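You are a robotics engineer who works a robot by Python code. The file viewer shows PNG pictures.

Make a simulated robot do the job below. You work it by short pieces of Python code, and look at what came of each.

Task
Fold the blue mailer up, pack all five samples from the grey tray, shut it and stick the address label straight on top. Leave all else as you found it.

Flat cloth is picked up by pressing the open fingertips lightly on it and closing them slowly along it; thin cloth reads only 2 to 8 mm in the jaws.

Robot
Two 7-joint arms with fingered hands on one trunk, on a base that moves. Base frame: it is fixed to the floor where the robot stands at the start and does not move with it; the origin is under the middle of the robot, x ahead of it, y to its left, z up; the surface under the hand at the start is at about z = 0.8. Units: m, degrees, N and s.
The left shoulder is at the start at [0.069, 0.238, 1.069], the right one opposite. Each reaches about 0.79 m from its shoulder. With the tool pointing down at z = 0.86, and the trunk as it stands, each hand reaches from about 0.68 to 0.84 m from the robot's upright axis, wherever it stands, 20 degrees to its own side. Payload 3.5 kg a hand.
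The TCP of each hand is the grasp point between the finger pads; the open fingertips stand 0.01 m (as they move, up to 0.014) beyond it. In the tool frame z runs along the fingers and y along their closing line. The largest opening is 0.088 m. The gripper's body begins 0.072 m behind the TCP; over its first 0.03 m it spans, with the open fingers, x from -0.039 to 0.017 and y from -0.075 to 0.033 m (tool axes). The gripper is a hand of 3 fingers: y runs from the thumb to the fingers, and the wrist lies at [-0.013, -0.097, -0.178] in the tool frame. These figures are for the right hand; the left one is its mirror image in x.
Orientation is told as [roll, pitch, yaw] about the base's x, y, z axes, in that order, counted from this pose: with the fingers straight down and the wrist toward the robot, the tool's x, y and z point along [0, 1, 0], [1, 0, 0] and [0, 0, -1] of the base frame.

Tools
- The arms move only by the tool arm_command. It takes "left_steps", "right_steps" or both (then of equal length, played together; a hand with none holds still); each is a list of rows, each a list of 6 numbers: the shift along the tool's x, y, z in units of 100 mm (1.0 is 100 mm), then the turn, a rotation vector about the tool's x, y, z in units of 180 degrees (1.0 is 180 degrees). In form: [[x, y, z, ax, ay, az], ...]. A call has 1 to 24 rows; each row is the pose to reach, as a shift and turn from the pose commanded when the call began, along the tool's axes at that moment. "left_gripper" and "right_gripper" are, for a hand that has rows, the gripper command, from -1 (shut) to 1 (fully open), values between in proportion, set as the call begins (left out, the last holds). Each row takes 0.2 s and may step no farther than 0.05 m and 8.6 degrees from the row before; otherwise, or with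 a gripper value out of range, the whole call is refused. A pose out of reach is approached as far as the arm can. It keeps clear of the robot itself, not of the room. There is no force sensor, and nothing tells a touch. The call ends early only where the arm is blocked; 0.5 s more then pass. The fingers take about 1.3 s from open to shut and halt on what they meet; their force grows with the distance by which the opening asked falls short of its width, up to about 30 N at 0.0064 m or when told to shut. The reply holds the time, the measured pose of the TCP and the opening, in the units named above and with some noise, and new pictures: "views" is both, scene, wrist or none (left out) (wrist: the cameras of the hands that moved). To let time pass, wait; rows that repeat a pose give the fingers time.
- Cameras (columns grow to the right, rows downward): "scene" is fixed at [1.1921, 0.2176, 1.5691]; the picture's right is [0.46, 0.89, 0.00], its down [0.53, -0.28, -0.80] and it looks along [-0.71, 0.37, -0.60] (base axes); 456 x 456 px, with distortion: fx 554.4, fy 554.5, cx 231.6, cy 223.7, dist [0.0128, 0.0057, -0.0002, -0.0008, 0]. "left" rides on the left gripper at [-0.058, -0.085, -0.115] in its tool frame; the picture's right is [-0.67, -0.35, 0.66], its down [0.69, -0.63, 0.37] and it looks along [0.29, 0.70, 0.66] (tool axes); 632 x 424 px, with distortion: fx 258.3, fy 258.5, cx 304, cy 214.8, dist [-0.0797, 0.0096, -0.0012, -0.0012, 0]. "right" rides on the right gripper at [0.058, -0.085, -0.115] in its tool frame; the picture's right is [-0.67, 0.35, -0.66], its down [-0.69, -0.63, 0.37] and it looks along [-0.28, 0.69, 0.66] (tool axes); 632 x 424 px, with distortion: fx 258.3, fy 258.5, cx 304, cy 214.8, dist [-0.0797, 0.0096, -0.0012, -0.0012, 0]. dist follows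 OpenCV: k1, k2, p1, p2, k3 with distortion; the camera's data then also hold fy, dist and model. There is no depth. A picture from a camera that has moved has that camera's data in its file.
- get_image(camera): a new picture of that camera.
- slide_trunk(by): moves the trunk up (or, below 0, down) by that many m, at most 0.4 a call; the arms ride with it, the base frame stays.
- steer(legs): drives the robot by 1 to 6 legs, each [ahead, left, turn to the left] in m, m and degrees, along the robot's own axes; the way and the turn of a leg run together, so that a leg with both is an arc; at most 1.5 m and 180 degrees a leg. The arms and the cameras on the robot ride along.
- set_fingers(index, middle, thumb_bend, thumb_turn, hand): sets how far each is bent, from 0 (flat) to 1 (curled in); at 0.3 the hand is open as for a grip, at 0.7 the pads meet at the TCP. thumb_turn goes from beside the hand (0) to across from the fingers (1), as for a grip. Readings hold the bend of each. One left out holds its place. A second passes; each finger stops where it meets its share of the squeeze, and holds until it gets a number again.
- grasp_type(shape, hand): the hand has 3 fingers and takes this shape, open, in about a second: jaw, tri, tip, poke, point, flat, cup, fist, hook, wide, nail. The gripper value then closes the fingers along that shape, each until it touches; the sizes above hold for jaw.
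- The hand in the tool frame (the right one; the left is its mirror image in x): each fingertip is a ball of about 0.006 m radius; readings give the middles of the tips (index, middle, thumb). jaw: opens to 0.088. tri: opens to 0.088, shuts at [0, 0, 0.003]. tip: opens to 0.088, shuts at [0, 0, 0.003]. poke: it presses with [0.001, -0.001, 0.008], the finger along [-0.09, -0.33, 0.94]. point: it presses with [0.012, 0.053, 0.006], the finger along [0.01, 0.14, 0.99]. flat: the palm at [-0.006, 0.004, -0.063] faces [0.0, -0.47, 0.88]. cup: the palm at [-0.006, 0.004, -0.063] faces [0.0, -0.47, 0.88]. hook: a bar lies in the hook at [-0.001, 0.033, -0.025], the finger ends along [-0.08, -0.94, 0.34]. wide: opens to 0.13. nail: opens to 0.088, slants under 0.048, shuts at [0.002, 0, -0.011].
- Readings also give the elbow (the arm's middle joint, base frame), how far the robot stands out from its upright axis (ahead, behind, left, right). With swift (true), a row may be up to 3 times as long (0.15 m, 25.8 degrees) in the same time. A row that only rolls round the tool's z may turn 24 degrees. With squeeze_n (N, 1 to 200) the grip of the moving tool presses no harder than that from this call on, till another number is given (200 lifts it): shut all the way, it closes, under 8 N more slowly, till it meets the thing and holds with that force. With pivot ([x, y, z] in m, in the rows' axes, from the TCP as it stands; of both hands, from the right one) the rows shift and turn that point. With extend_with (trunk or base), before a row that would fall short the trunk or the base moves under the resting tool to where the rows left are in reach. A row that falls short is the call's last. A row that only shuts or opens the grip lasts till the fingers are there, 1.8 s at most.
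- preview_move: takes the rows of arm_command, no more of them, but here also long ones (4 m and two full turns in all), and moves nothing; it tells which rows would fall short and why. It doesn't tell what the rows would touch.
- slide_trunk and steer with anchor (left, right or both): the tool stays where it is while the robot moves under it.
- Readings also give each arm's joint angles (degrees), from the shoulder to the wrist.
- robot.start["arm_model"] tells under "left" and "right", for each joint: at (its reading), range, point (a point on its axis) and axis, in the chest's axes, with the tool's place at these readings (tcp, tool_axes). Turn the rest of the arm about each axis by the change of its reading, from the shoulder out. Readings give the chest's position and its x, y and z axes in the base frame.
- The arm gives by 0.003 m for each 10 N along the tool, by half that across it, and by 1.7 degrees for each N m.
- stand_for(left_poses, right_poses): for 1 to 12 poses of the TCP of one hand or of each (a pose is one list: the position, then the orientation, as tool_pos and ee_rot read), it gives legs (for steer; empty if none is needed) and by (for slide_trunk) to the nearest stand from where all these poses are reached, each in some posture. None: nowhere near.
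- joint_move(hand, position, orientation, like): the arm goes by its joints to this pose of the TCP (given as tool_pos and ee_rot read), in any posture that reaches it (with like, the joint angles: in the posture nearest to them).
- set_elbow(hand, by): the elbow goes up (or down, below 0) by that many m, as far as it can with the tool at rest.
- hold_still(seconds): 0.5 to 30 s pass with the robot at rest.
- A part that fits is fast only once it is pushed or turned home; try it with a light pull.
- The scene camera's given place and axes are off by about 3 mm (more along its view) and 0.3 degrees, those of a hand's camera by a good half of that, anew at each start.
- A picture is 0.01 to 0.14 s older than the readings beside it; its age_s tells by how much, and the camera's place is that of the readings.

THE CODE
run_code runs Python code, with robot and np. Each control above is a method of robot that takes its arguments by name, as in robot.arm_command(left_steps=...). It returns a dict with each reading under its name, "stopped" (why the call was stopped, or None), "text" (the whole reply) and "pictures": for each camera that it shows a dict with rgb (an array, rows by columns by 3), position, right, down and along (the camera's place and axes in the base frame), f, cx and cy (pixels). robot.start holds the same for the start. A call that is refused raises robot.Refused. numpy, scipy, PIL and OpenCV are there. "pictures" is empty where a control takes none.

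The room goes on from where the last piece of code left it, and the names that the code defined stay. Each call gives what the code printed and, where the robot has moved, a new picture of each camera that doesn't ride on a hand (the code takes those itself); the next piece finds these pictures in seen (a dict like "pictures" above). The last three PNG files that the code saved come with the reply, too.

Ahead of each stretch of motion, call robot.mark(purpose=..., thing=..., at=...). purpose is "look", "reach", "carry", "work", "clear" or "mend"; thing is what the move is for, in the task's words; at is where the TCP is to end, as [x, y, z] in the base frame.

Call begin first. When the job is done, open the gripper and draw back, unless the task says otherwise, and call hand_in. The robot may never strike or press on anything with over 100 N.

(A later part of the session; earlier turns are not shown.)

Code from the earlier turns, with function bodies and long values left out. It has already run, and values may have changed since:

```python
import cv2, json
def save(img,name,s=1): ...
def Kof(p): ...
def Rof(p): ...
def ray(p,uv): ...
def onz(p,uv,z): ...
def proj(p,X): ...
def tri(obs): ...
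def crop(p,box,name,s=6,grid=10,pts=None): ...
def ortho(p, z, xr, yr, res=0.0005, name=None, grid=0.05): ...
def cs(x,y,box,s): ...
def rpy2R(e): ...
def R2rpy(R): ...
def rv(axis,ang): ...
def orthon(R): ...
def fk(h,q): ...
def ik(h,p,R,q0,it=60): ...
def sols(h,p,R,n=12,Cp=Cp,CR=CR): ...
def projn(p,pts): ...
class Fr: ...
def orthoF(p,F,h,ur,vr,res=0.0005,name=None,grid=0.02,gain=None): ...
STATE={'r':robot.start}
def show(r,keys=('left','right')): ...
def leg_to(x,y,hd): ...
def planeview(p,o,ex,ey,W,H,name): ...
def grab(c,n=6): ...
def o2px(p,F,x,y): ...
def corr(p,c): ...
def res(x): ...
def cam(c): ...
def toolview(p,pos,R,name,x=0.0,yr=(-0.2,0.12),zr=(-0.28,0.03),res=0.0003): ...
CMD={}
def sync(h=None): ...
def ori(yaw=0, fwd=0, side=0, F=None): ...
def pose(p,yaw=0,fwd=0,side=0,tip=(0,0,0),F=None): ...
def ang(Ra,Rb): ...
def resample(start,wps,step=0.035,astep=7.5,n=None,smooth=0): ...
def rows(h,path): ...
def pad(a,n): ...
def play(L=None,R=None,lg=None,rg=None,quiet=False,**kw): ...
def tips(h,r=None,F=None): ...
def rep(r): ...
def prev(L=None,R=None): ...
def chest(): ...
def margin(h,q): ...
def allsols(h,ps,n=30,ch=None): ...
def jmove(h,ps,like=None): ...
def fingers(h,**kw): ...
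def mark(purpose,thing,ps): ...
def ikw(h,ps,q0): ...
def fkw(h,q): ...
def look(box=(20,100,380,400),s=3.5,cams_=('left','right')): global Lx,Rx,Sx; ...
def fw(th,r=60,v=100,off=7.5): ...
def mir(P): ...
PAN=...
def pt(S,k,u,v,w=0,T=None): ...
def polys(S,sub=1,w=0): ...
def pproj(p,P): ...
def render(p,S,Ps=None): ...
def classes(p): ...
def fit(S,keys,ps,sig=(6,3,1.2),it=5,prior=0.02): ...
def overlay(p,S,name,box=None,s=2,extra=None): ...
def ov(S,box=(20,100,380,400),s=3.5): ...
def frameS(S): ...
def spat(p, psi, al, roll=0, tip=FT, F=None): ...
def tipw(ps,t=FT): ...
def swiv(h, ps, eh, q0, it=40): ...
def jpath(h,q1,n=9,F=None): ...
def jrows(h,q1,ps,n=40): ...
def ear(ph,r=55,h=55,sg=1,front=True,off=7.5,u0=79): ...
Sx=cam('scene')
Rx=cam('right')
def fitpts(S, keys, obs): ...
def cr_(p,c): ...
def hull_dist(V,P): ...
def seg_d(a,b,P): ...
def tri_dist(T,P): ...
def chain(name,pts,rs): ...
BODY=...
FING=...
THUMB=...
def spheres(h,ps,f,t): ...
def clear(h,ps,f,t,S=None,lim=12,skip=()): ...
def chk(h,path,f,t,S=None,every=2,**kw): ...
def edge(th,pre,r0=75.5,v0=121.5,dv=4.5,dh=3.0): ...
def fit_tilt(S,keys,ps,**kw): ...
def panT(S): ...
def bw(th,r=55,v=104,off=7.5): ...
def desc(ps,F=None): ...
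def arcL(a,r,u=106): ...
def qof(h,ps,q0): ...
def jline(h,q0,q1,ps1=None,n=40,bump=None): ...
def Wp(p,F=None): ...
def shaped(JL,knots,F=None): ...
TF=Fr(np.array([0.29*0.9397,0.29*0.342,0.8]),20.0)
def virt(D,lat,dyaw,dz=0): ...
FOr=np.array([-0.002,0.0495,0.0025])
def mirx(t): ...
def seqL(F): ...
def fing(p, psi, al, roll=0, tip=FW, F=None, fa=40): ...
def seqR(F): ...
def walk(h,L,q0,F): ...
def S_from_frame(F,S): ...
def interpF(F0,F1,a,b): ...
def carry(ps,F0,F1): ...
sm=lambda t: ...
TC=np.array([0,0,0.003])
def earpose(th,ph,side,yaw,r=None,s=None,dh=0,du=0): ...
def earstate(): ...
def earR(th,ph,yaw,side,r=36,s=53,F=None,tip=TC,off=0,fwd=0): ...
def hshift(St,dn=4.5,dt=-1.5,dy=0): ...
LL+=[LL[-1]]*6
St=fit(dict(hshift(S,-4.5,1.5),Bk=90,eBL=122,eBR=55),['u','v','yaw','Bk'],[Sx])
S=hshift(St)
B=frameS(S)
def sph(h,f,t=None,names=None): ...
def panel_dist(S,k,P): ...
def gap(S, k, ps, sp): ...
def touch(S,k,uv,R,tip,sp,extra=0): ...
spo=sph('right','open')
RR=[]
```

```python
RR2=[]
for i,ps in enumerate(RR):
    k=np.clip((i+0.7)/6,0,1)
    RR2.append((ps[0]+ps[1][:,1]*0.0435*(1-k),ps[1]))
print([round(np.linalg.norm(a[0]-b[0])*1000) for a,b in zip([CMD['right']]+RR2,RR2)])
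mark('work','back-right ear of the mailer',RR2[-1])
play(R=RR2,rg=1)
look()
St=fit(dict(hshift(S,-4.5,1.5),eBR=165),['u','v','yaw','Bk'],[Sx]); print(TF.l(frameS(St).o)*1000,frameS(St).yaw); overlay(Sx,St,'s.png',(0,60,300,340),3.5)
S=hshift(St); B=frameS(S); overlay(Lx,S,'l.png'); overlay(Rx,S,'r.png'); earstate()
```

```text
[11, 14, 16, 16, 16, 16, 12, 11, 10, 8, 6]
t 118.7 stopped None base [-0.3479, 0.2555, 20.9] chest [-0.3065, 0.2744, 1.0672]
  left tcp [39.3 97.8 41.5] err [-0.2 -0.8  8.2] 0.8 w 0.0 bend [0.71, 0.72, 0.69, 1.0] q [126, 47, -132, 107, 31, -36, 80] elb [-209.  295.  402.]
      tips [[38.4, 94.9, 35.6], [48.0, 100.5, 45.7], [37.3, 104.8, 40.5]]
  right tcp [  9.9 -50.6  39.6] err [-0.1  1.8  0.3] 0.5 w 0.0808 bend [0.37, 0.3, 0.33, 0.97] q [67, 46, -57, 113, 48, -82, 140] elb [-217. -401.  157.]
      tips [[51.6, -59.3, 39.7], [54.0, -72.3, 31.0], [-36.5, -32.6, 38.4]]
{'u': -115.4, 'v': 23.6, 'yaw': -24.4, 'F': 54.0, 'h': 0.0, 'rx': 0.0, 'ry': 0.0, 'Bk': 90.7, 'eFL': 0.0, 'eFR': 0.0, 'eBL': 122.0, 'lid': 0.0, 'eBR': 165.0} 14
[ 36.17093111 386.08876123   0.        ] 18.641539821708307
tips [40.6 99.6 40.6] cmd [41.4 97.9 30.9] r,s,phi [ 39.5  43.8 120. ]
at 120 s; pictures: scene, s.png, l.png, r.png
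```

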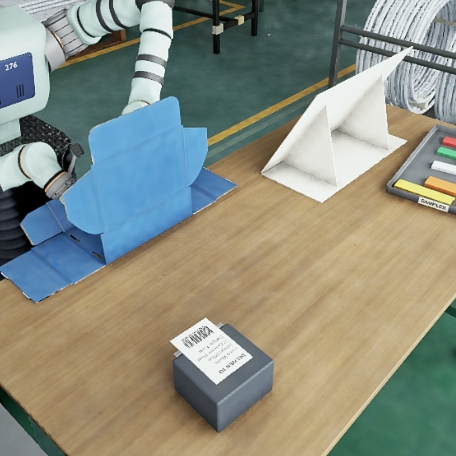

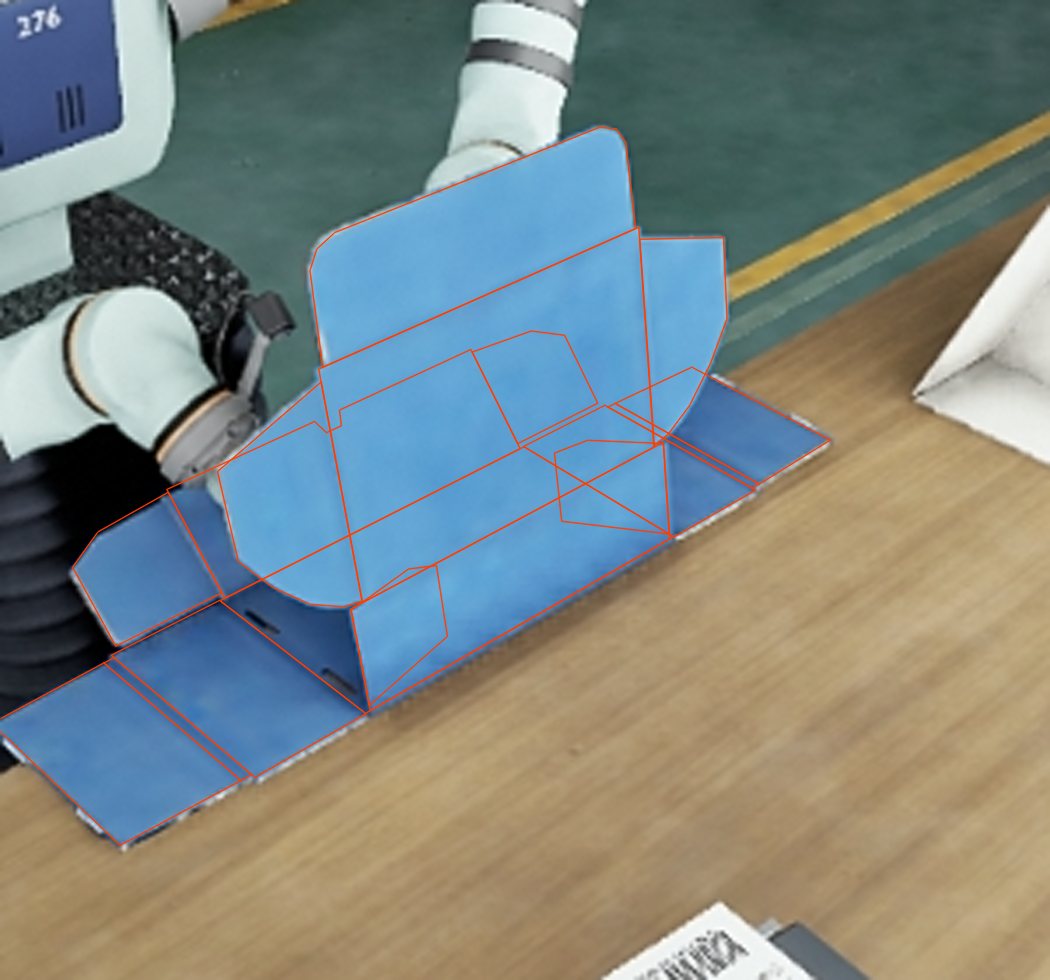

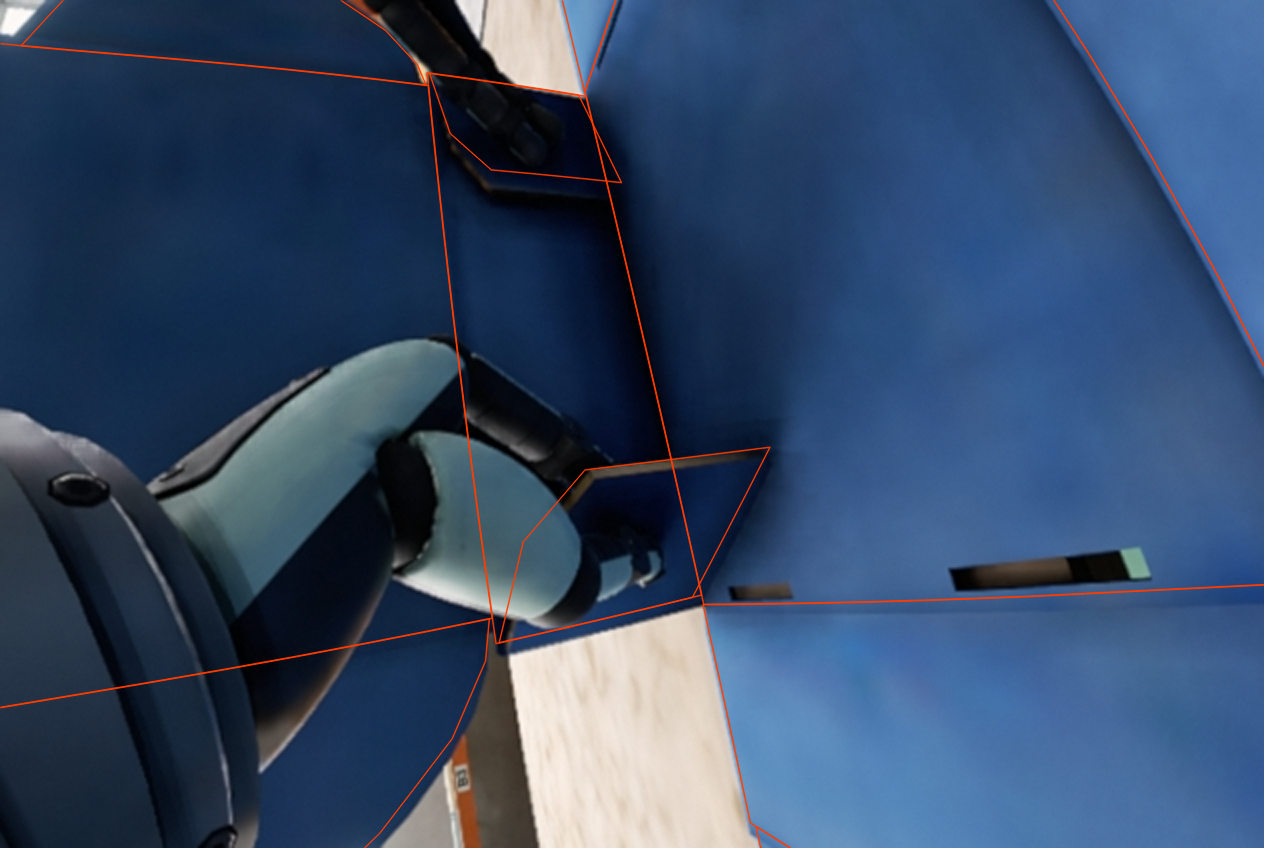

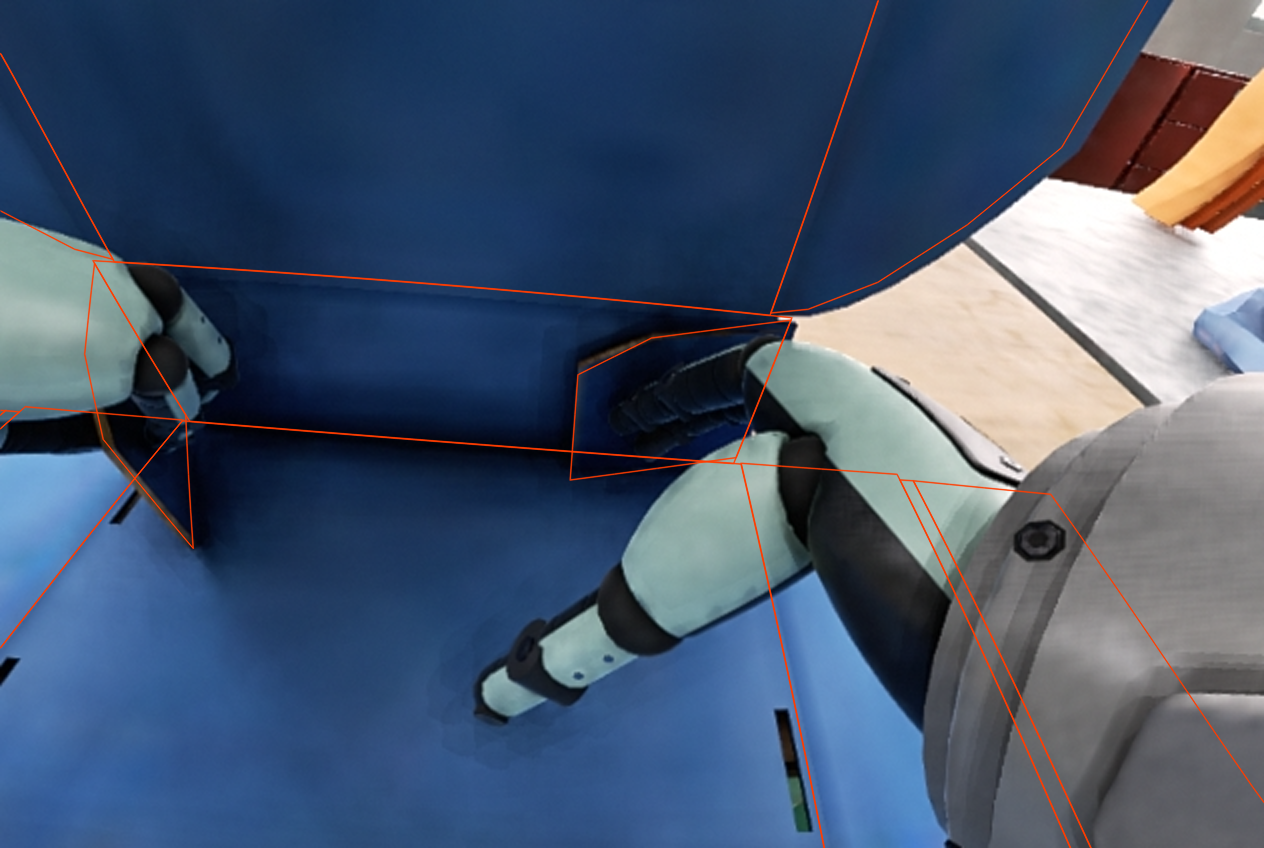

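```python
sps=sph('right','shut','shut')+[(n,c,r) for n,c,r in BODY if n=='palm']
Sa=dict(S,eBR=83,Bk=91)
FP=[]
for th,r_,fw_ in [(50,60,32),(58,56,31),(68,52,30),(79,50,28),(90,50,26),(102,52,24),(114,55,22),(126,58,20),(138,61,18),(149,63,16),(158,64,15),(165,64,15)]:
    ps,who=touch(dict(Sa,F=th),'F',(-79-r_,28),pose((0,0,0),12,fw_,22)[1],TC,sps); FP.append(ps)
    print(th,who,np.round(tipw(ps,TC)),clear('right',ps,'shut','shut',dict(Sa,F=th),lim=8))
def hh(psL,fL,tL,psR,fR,tR):
    A=spheres('left',psL,fL,tL); Bq=spheres('right',psR,fR,tR); return A,Bq
A,Bq=hh(CMD['left'],'shut','shut',FP[-1],'shut','shut'); print([type(x) for x in A],[np.shape(x) for x in A])
```

```text
50 mid [-154.   28.   17.] F:mid 0
58 mid [-146.   28.   25.] F:mid 0
68 mid [-136.   28.   35.] F:mid 0
79 mid [-121.   28.   44.] F:mid 0
90 mid [-107.   28.   51.] F:mid 0
102 mid [-89.  28.  57.] F:mid 0,midtip 5
114 mid [-72.  28.  59.] F:mid 0,midtip 2,idx 8
126 midtip [-57.  28.  57.] F:mid 0,midtip 0,idxtip 6
138 midtip [-43.  28.  53.] F:mid 2,midtip 0,idxtip 7
149 midtip [-32.  28.  45.] F:mid 3,midtip 0,idxtip 6,thtip 7
158 midtip [-24.  28.  37.] F:mid 4,midtip 0,idxtip 6,thtip 5
165 midtip [-20.  28.  29.] F:mid 5,midtip 0,idxtip 6,thtip 4
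[<class 'list'>, <class 'numpy.ndarray'>, <class 'numpy.ndarray'>] [(56,), (56, 3), (56,)]
at 120 s; pictures: none, as the robot has not moved
```

```python
def hh(psL,psR,fL='shut',fR='shut'):
    nl,cl,rl=spheres('left',psL,fL,fL if fL!='flat' else 'open'); nr,cr,rr=spheres('right',psR,fR,fR if fR!='flat' else 'open')
    D=np.linalg.norm(cl[:,None]-cr[None],axis=2)-rl[:,None]-rr[None]; i,j=np.unravel_index(D.argmin(),D.shape)
    return round(D[i,j]*1000),nl[i],nr[j]
back=[RR[i] for i in (8,6,4,2,1)]
W1=[pose((26,-158,44),-34,0,36,tip=FOr),pose((12,-158,78),-27,3,33,tip=FOr),pose((-12,-140,104),-20,8,30,tip=FOr)]
P1=resample(CMD['right'],back,step=0.03)+resample(back[-1],W1,step=0.035)
f0=(FP[0][0]+B.R@np.array([-0.014,0,0.004]),FP[0][1])
W2=[pose((-105,-60,112),-8,16,26,tip=TC),pose((-165,-5,92),4,26,23,tip=TC),pose((-178,22,52),10,31,22,tip=TC),f0,FP[0]]
P2=resample(P1[-1],W2,step=0.04,smooth=1)
chk('right',P1,'open','open',Sa,every=1,lim=10)
chk('right',P2+FP[1:],'shut','shut',Sa,every=1,lim=10,skip=())
print([hh(CMD['left'],p,fR='open') for p in P1[::2]]); print([hh(CMD['left'],p) for p in (P2+FP)[::2]])
prev(R=P1+P2+FP[1:])
```

```text
0 [65, 47, -57, 118, 48, -93, 150]  eBR:mid -4
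1 [62, 49, -56, 122, 49, -99, 156]  eBR:mid 2,midtip -7,idx -8,idxtip 2
2 [61, 50, -54, 122, 50, -103, 160]  
3 [63, 56, -53, 127, 56, -102, 154]  
4 [65, 59, -52, 131, 59, -102, 150]  
5 [67, 59, -53, 136, 61, -106, 148]  
0 [70, 55, -56, 139, 60, -111, 149]  
1 [73, 50, -60, 141, 59, -117, 150]  
2 [36, 10, -34, 142, 33, -124, 97]  
3 [19, -7, -36, 142, 11, -104, 64]  
4 [18, 1, -43, 141, 5, -93, 65]  
5 [18, 7, -46, 136, 0, -81, 67]  
6 [19, 11, -46, 131, -2, -72, 68]  F:mid 5
7 [21, 9, -44, 131, 2, -75, 67]  F:mid -5,idx 6
8 [23, 8, -42, 131, 6, -78, 67]  F:mid -8,idx -5
9 [26, 6, -39, 129, 12, -83, 66]  F:mid -4,midtip -5,idx 0,idxtip -4,th 9,thtip 8
10 [29, 4, -35, 128, 17, -87, 65]  F:midtip 6,idxtip 5,th -7,thtip -7
11 [32, 3, -32, 125, 22, -89, 65]  F:th 2
12 [35, 2, -29, 122, 26, -91, 64]  
13 [38, 2, -26, 118, 29, -92, 64]  
14 [40, 2, -24, 115, 31, -92, 64]  
15 [42, 2, -23, 111, 33, -92, 63]  
16 [42, 2, -23, 109, 33, -91, 62]  
17 [42, 3, -23, 108, 33, -88, 62]  
[(113, 'idx', 'thtip'), (144, 'wrist', 'cam'), (168, 'wrist', 'cam')]
[(150, 'idx', 'idxtip'), (123, 'flange', 'idx'), (86, 'cam', 'idx'), (75, 'cam', 'idx'), (71, 'cam', 'idx'), (62, 'cam', 'idx'), (56, 'flange', 'idx'), (39, 'palm', 'idx'), (18, 'idx', 'idx'), (15, 'idx', 'idx')]
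every row is in reach
right fingertips at the last pose, as now bent (base frame): [[0.189, 0.523, 0.846], [0.198, 0.513, 0.84], [0.11, 0.47, 0.819]]
at 120 s; pictures: scene
```

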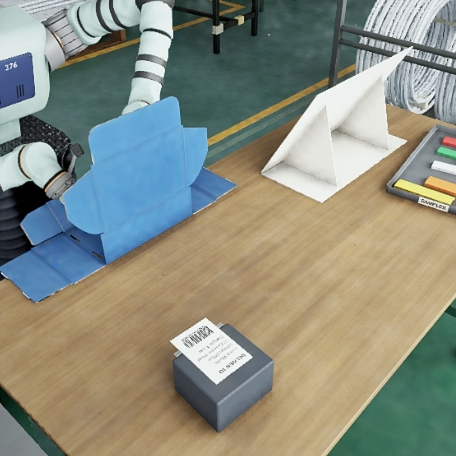

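```python
print('shoulder',np.round(B.l(fkw('right',STATE['r']['right_joint angles'])[2][1])*1000))
FP=[]
for th,r_,sd in [(50,52,-14),(58,50,-14),(68,48,-14),(79,48,-13),(90,50,-12),(102,54,-11),(114,58,-10),(126,61,-9),(138,63,-8),(149,64,-7),(158,64,-6),(165,64,-6)]:
    ps,who=touch(dict(Sa,F=th),'F',(-79-r_,6),pose((0,0,0),55,10,sd)[1],TC,sps); FP.append(ps)
    print(th,who,np.round(tipw(ps,TC)),clear('right',ps,'shut','shut',dict(Sa,F=th),lim=8),hh(CMD['left'],ps))
back=[touch(dict(S,eBR=ph,Bk=91),'eBR',(79+35,-121.5-55),pose((0,0,0),yw,0,sd)[1],FOr,spo)[0] for ph,yw,sd in [(152,-21,38),(129,-21,37),(103,-21,35),(82,-20,33),(68,-18,31)]]
W1=[pose((26,-160,50),-14,0,28,tip=FOr),pose((14,-158,80),-6,0,23,tip=FOr),pose((-8,-136,104),4,0,18,tip=FOr)]
P1=back+resample(back[-1],W1,step=0.035)
f0=(FP[0][0]+B.R@np.array([-0.014,0,0.004]),FP[0][1])
W2=[pose((-105,-85,108),22,3,8,tip=TC),pose((-160,-30,92),40,7,-4,tip=TC),pose((-176,0,56),52,10,-12,tip=TC),f0,FP[0]]
P2=resample(P1[-1],W2,step=0.04,smooth=1)
chk('right',P1,'open','open',Sa,every=1,lim=10)
chk('right',P2,'shut','shut',Sa,every=1,lim=10,skip=())
for o in walk('right',[(i,p) for i,p in enumerate(P1+P2+FP[1:])],STATE['r']['right_joint angles'],B)[::3]: print(o)
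```

```text
shoulder [-457. -270.  265.]
50 mid [-151.    6.    9.] F:mid 0 (67, 'cam', 'idx')
58 mid [-143.    6.   20.] F:mid 0 (62, 'cam', 'idx')
68 mid [-133.    6.   31.] F:mid 0 (57, 'cam', 'idx')
79 mid [-119.    6.   43.] F:mid 0 (55, 'cam', 'idx')
90 mid [-103.    6.   51.] F:mid 0,midtip 6 (55, 'cam', 'idx')
102 mid [-87.   6.  58.] F:mid 0,midtip 2 (52, 'flange', 'mid')
114 midtip [-70.   6.  61.] F:mid 0,midtip 0 (44, 'flange', 'idx')
126 midtip [-55.   6.  59.] F:mid 2,midtip 0,idxtip 8 (35, 'palm', 'mid')
138 midtip [-41.   6.  53.] F:mid 3,midtip 0,idxtip 6,thtip 7 (25, 'palm', 'mid')
149 midtip [-30.   6.  43.] F:mid 4,midtip -1,idxtip 4,thtip 4 (18, 'idx', 'mid')
158 midtip [-23.   6.  34.] F:mid 4,midtip -1,idxtip 2,thtip 2 (17, 'idx', 'mid')
165 thtip [-19.   6.  25.] F:mid 5,midtip -1,idxtip 1,th 7,thtip 0 (17, 'idx', 'mid')
0 [66, 47, -57, 116, 48, -86, 143]  eBR:mid 6
1 [64, 51, -57, 121, 49, -87, 144]  eBR:mid -7,idx 9
2 [63, 55, -56, 123, 51, -87, 142]  eBR:mid 1,midtip -6,idx -8,idxtip 4
3 [63, 59, -56, 123, 53, -84, 138]  eBR:idx 7,idxtip 1
4 [64, 61, -56, 122, 55, -80, 133]  
5 [67, 66, -56, 124, 62, -79, 125]  
6 [70, 68, -55, 125, 69, -79, 118]  
7 [74, 69, -55, 126, 75, -80, 113]  
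8 [77, 70, -56, 127, 80, -81, 107]  
0 [80, 67, -58, 130, 80, -83, 106]  
1 [82, 64, -60, 132, 80, -86, 103]  
2 [84, 61, -62, 134, 80, -89, 102]  
3 [86, 57, -64, 136, 77, -92, 102]  
4 [87, 52, -67, 138, 75, -96, 102]  
5 [88, 47, -70, 139, 70, -98, 100]  
6 [86, 43, -73, 138, 63, -98, 96]  
7 [82, 41, -77, 136, 54, -95, 90]  
8 [80, 40, -79, 131, 48, -88, 84]  F:mid 5
(0, [66, 47, -57, 116, 48, -86, 143], True, 28, [-217, -412, 149])
(3, [63, 59, -56, 123, 53, -84, 138], True, 21, [-243, -464, 175])
(6, [70, 68, -55, 125, 69, -79, 118], True, 19, [-249, -487, 230])
(9, [79, 67, -57, 130, 80, -84, 105], True, 14, [-232, -472, 255])
(12, [85, 56, -63, 136, 77, -93, 102], True, 8, [-195, -422, 251])
(15, [85, 43, -73, 138, 63, -99, 95], True, 6, [-173, -363, 215])
(18, [81, 41, -77, 130, 50, -88, 82], True, 14, [-178, -359, 190])
(21, [85, 44, -73, 125, 57, -78, 74], True, 19, [-174, -369, 220])
(24, [86, 46, -71, 115, 62, -66, 62], True, 29, [-174, -374, 231])
(27, [84, 45, -72, 105, 63, -57, 52], True, 39, [-175, -371, 217])
at 120 s; pictures: none, as the robot has not moved
```

```python
mark('clear','back-right ear of the mailer',P1[-1])
play(R=P1,quiet=True)
Rq=cam('right'); overlay(Rq,Sa,'r0.png')
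mark('work','front wall of the mailer',FP[6])
play(R=P2+FP[1:7],rg=-1)
look()
St=fit(dict(hshift(Sa,-4.5,1.5),F=114),['u','v','yaw','Bk'],[Sx]); St=fit(St,['eBR','F'],[Sx]); print(TF.l(frameS(St).o)*1000,frameS(St).yaw); overlay(Sx,St,'s.png',(0,60,300,340),3.5)
S=hshift(St); Bold=B; B=frameS(S); overlay(Rx,S,'r.png'); earstate()
```

```text
t 125.3 stopped None base [-0.3478, 0.2555, 20.9] chest [-0.3063, 0.274, 1.0686]
  left tcp [39.4 95.8 40.6] err [-0.5 -1.1  7.3] 0.8 w 0.0 bend [0.71, 0.71, 0.69, 1.0] q [126, 46, -131, 106, 31, -36, 80] elb [-212.  290.  402.]
      tips [[38.6, 92.9, 34.7], [48.8, 98.4, 46.0], [38.0, 102.8, 40.3]]
  right tcp [-70.7   7.3  66.3] err [0.1 1.4 2.4] 0.2 w 0.0 bend [0.71, 0.72, 0.7, 1.0] q [87, 46, -72, 119, 61, -71, 67] elb [-175. -373.  235.]
      tips [[-72.9, 12.7, 63.5], [-64.2, 0.7, 65.5], [-73.4, 3.5, 63.7]]
{'u': -110.4, 'v': 17.2, 'yaw': -21.0, 'F': 114.0, 'h': 0.0, 'rx': 0.0, 'ry': 0.0, 'Bk': 90.7, 'eFL': 0.0, 'eFR': 0.0, 'eBL': 122.0, 'lid': 0.0, 'eBR': 83.0} 14
{'u': -110.4, 'v': 17.2, 'yaw': -21.0, 'F': 114.4, 'h': 0.0, 'rx': 0.0, 'ry': 0.0, 'Bk': 90.7, 'eFL': 0.0, 'eFR': 0.0, 'eBL': 122.0, 'lid': 0.0, 'eBR': 83.0} 14
[ 43.29629823 382.16763822   0.        ] 21.993460372634676
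tips [ 39.6 100.9  40.3] cmd [40.1 99.5 30.9] r,s,phi [ 39.3  44.  118. ]
at 126 s; pictures: scene, l.png, s.png, r.png
```

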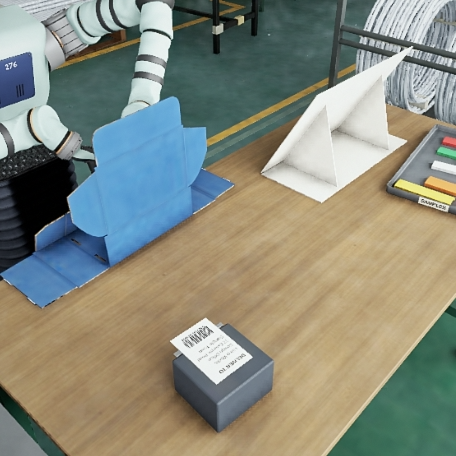

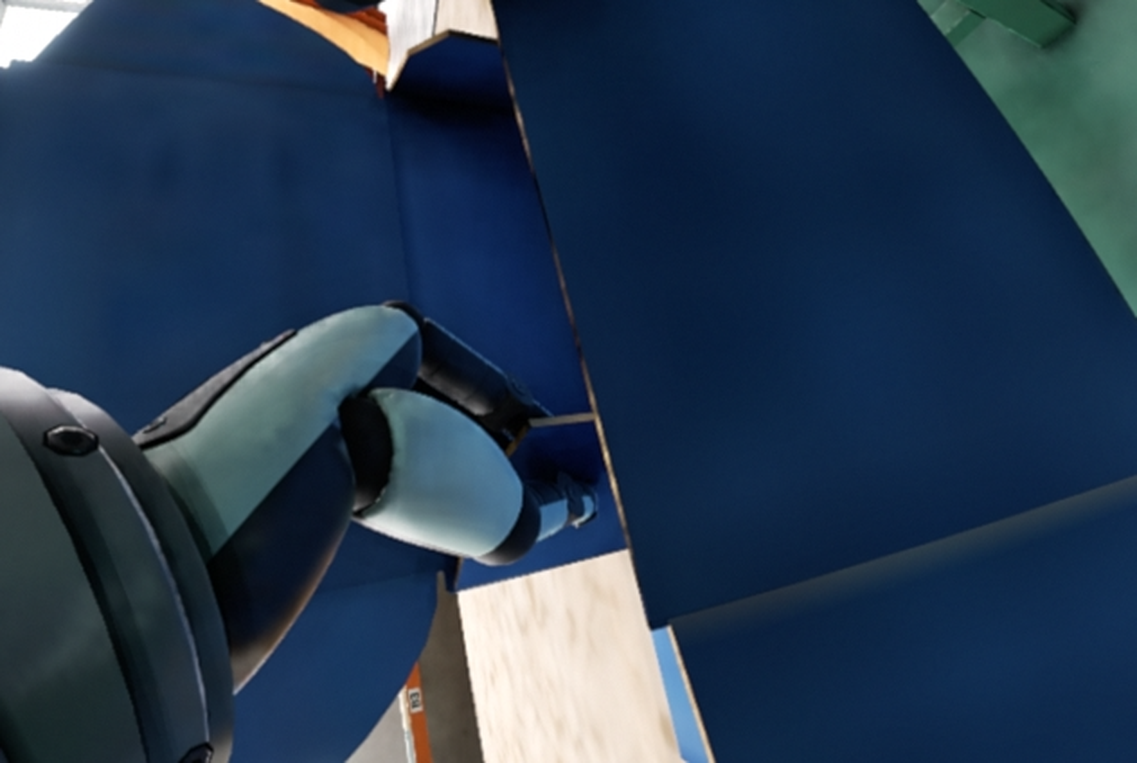

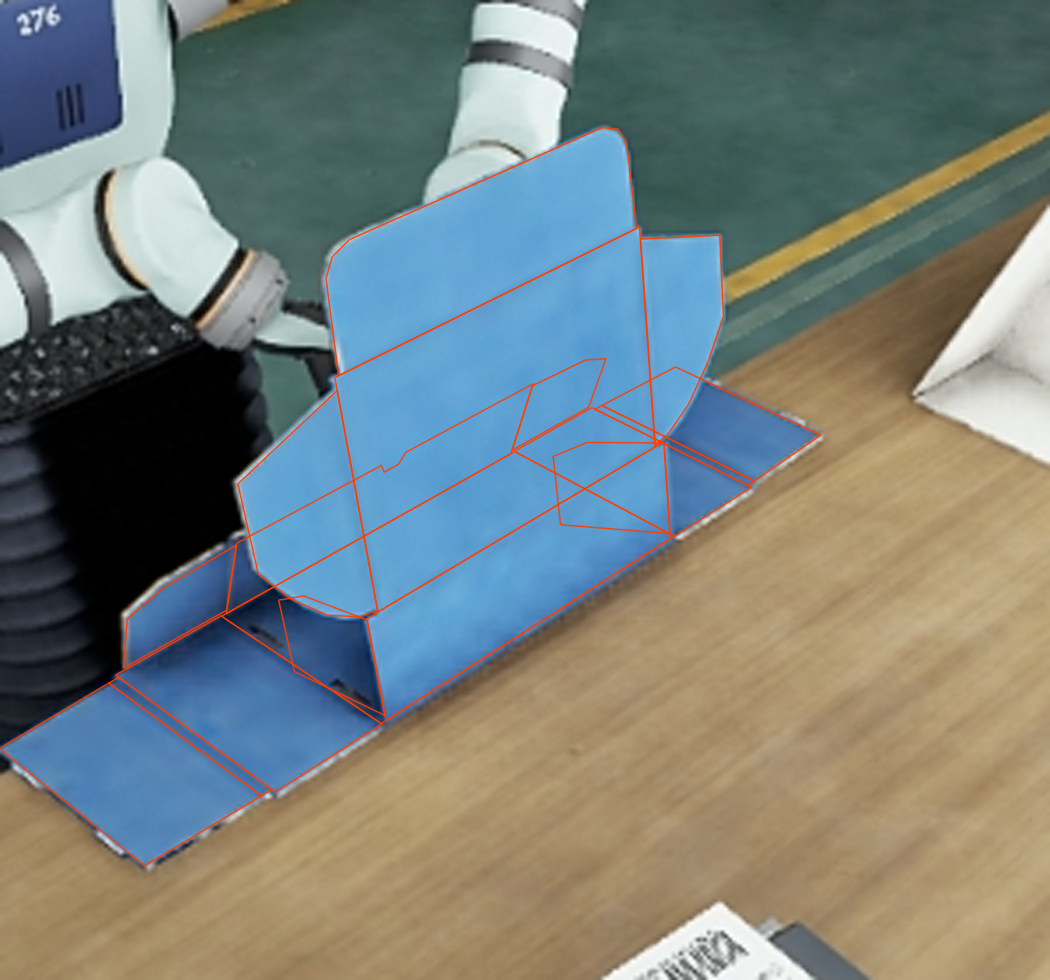

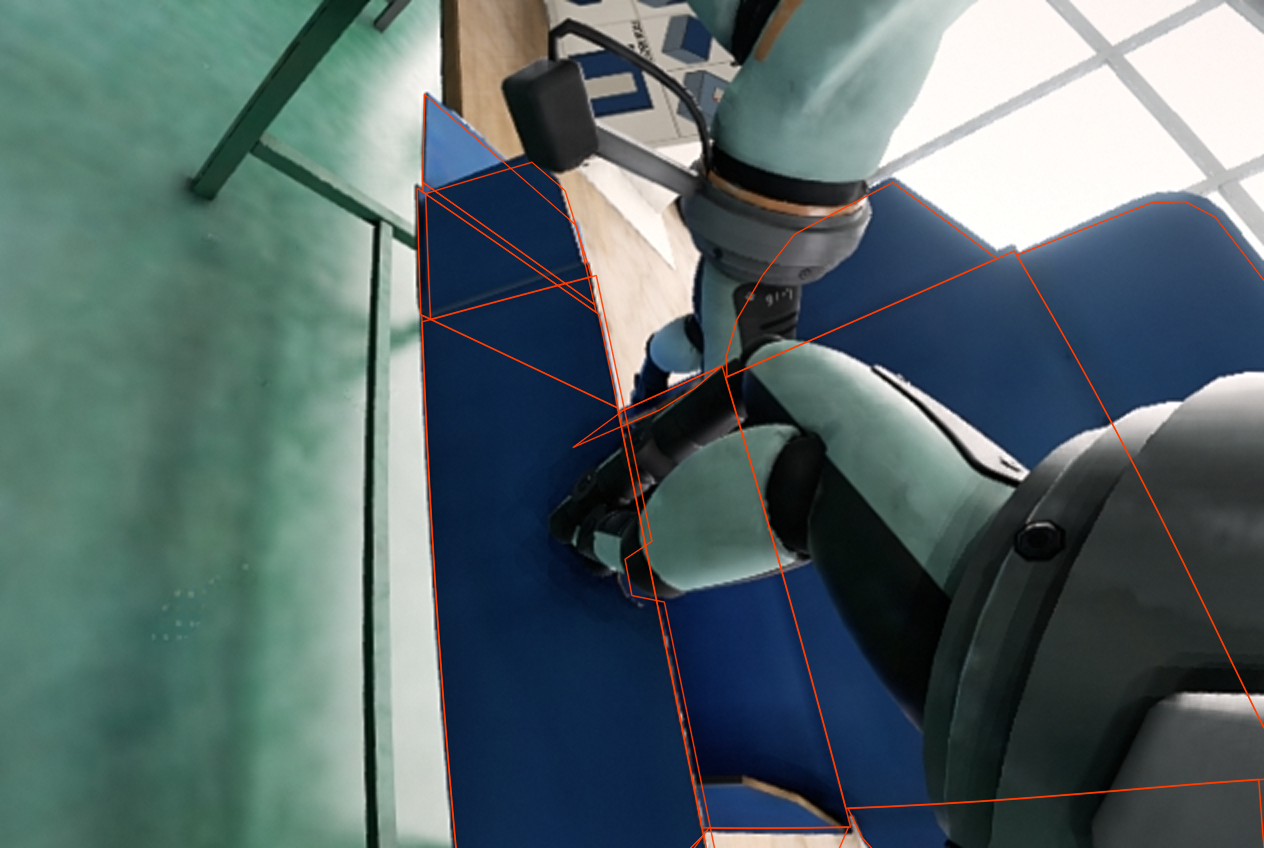

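```python
S['F']=112; Sa=dict(S)
for th in (120,135,150,165): print(th,clear('left',(np.array(STATE['r']['left_tool_pos']),CMD['left'][1]),'shut','shut',dict(S,F=th),lim=25,skip=('eBL','Bk','lid','base')))
FP=[]
for th,r_,sd in [(119,57,-10),(128,57,-9),(138,57,-8),(148,57,-7),(157,57,-6),(164,57,-6),(167,57,-6)]:
    ps,who=touch(dict(Sa,F=th),'F',(-79-r_,10),pose((0,0,0),52,10,sd)[1],TC,sps,extra=-2); FP.append(ps)
    print(th,who,np.round(tipw(ps,TC)),hh(CMD['left'],ps))
mark('work','front wall of the mailer',FP[-1])
play(R=FP)
look()
St=fit(dict(hshift(Sa,-4.5,1.5),F=162),['u','v','yaw','Bk'],[Sx]); St=fit(St,['F'],[Sx]); print(TF.l(frameS(St).o)*1000,frameS(St).yaw); overlay(Sx,St,'s.png',(0,60,300,340),3.5)
S=hshift(St); Bold=B; B=frameS(S); overlay(Lx,S,'l.png'); overlay(Rx,S,'r.png'); earstate()
```

```text
120 F:th 22
135 F:th 17 | eFL:th 22
150 F:th 20 | eFL:th 25
165 
119 midtip [-63.  10.  58.] (39, 'palm', 'mid')
128 midtip [-54.  10.  54.] (31, 'palm', 'mid')
138 midtip [-44.  10.  48.] (25, 'idx', 'mid')
148 midtip [-36.  10.  40.] (20, 'idx', 'mid')
157 midtip [-30.  10.  31.] (19, 'idx', 'mid')
164 midtip [-26.  10.  23.] (19, 'idx', 'mid')
167 midtip [-25.  10.  20.] (19, 'idx', 'mid')
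STOPPED time: 127.6
left_tool_pos: [0.1905, 0.5834, 0.8415]
left_ee_rot: [35.9, -0.9, -37.9]
left_grip_width: 0.0
left_shape: jaw
left_bend: [0.71, 0.71, 0.69, 1.0]
left_fingertips: [[-0.0051, 0.0027, 0.0026], [0.0059, 0.0028, 0.0005], [0.0013, -0.0071, 0.0023]]
left_joint angles: [125.5, 46.8, -131.3, 105.6, 30.5, -35.9, 79.9]
left_elbow: [-0.1128, 0.6839, 1.1978]
right_tool_pos: [0.1547, 0.4722, 0.8491]
right_ee_rot: [-6.5, -11.0, 74.3]
right_grip_width: 0.0
right_shape: jaw
right_bend: [0.72, 0.75, 0.78, 1.0]
right_fingertips: [[0.0052, -0.0012, 0.0019], [-0.009, -0.0067, -0.0011], [-0.0004, 0.0032
t 127.6 stopped stopped in row 7 (right hand): the arm was blocked; the commanded pose is now the measured one base [-0.3477, 0.2556, 20.9] chest [-0.3067, 0.2739, 1.0682]
  left tcp [ 44.3 100.9  41.5] err [5.7 2.3 8.2] 1.3 w 0.0 bend [0.71, 0.71, 0.69, 1.0] q [126, 47, -131, 106, 30, -36, 80] elb [-199.  308.  398.]
      tips [[43.4, 97.2, 36.4], [50.1, 101.1, 44.6], [42.8, 108.3, 40.3]]
  right tcp [-30.6  11.2  49.1] err [0. 0. 0.] 0.0 w 0.0 bend [0.72, 0.75, 0.78, 1.0] q [85, 46, -71, 108, 63, -57, 52] elb [-203. -360.  223.]
      tips [[-34.9, 13.7, 46.4], [-27.8, 0.3, 49.9], [-28.4, 13.4, 50.3]]
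{'u': -96.5, 'v': 12.9, 'yaw': -16.4, 'F': 162.0, 'h': 0.0, 'rx': 0.0, 'ry': 0.0, 'Bk': 91.1, 'eFL': 0.0, 'eFR': 0.0, 'eBL': 122.0, 'lid': 0.0, 'eBR': 83.0} 18
{'u': -96.5, 'v': 12.9, 'yaw': -16.4, 'F': 162.0, 'h': 0.0, 'rx': 0.0, 'ry': 0.0, 'Bk': 91.1, 'eFL': 0.0, 'eFR': 0.0, 'eBL': 122.0, 'lid': 0.0, 'eBR': 83.0} 17
[ 57.74542736 383.63515107   0.        ] 26.577165050698166
tips [ 38.4 100.   40.4] cmd [33.4 96.1 30.9] r,s,phi [ 39.7  45.3 118.4]
at 128 s; pictures: scene, s.png, l.png, r.png
```

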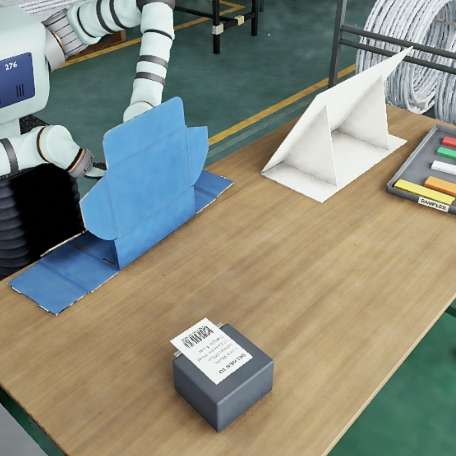

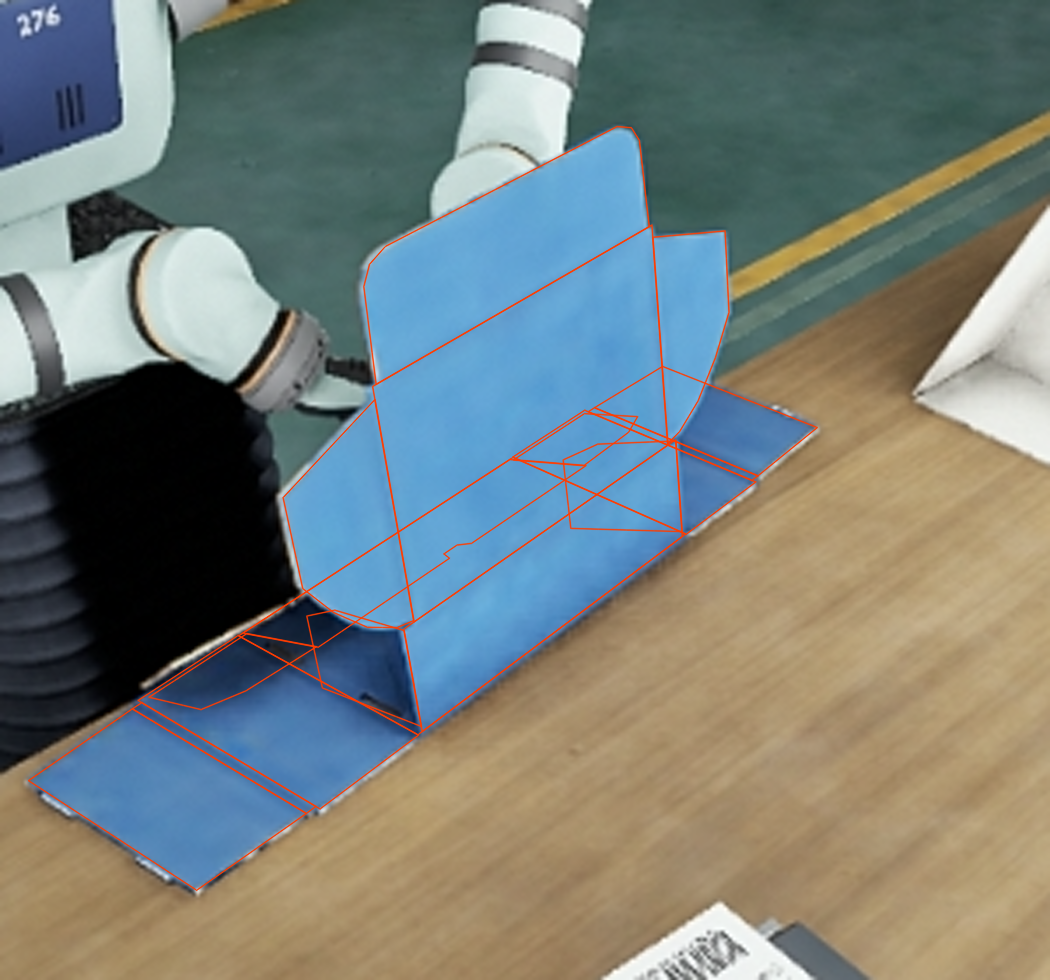

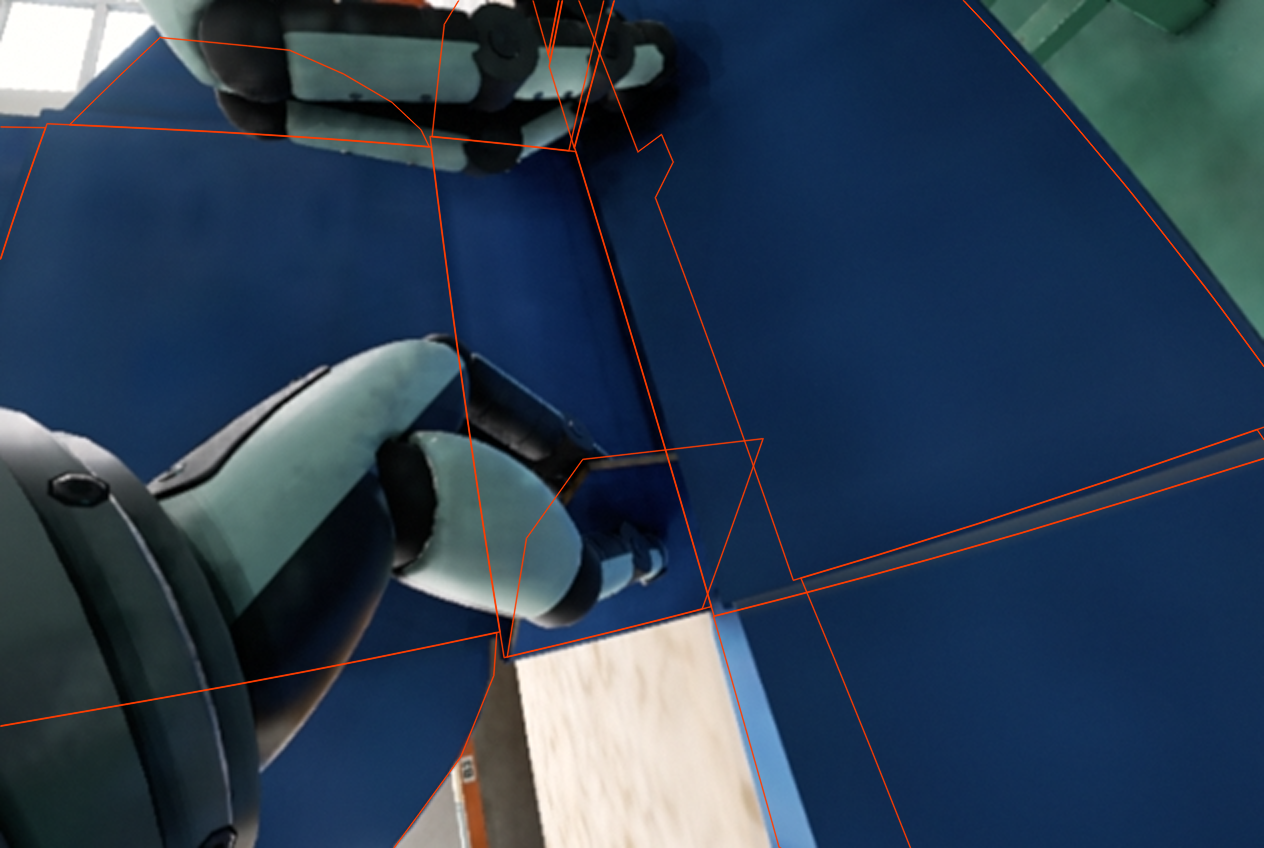

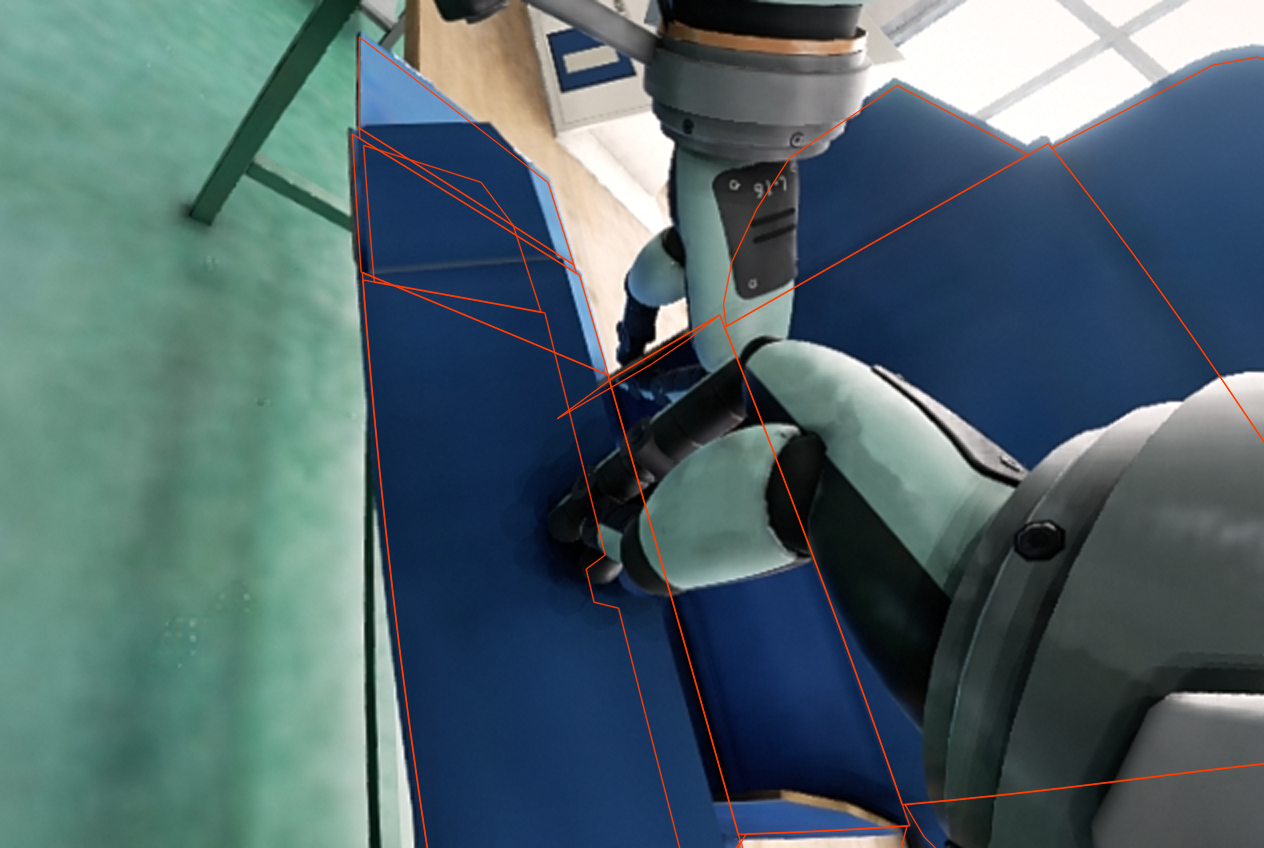

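```python
S['F']=133; S['eBR']=100; Sa=dict(S)
FP=[]
for th,r_,sd in [(126,56,-8),(114,54,-9),(100,52,-10),(86,50,-11),(72,48,-12),(60,48,-12)]:
    ps,who=touch(dict(Sa,F=th),'F',(-79-r_,4-(126-th)*0.5),pose((0,0,0),47,10,sd)[1],TC,sps); FP.append(ps)
    print(th,who,np.round(tipw(ps,TC)))
print(np.round(tipw(CMD['right'],TC)),ang(CMD['right'][1],FP[0][1]))
mark('clear','front wall of the mailer',FP[-1])
play(R=FP)
look()
St=fit(dict(hshift(Sa,-4.5,1.5),F=70),['u','v','yaw','Bk','F'],[Sx]); print(TF.l(frameS(St).o)*1000,frameS(St).yaw); overlay(Sx,St,'s.png',(0,60,300,340),3.5)
S=hshift(St); Bold=B; B=frameS(S); overlay(Lx,S,'l.png'); overlay(Rx,S,'r.png'); earstate()
```

```text
126 midtip [-58.   4.  55.]
114 mid [-72.  -2.  57.]
100 mid [-90.  -9.  56.]
86 mid [-110.  -16.   49.]
72 mid [-132.  -23.   35.]
60 mid [-144.  -29.   19.]
[-43.  14.  46.] 2.041463878792983
t 129.1 stopped None base [-0.3479, 0.2555, 20.9] chest [-0.3058, 0.2743, 1.0685]
  left tcp [37.7 98.2 41.3] err [5.9 2.7 8. ] 1.3 w 0.0 bend [0.71, 0.71, 0.69, 1.0] q [126, 47, -131, 106, 30, -36, 80] elb [-189.  325.  401.]
      tips [[36.5, 94.5, 36.2], [43.5, 97.9, 44.4], [36.8, 105.6, 40.1]]
  right tcp [-144.3  -30.1   17.2] err [ 0.6 -1.1 -5. ] 0.3 w 0.0 bend [0.72, 0.75, 0.77, 1.0] q [75, 54, -73, 132, 49, -74, 71] elb [-289. -386.  200.]
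      tips [[-148.2, -27.3, 14.1], [-142.3, -40.5, 19.9], [-141.2, -27.9, 19.2]]
{'u': -97.5, 'v': 12.3, 'yaw': -16.4, 'F': 74.9, 'h': 0.0, 'rx': 0.0, 'ry': 0.0, 'Bk': 90.9, 'eFL': 0.0, 'eFR': 0.0, 'eBL': 122.0, 'lid': 0.0, 'eBR': 100.0} 15
[ 57.13631542 382.61860581   0.        ] 26.63388876135114
tips [ 39.2 101.8  40.2] cmd [34.2 97.  30.9] r,s,phi [ 39.3  43.8 116.7]
at 129 s; pictures: scene, s.png, l.png, r.png
```

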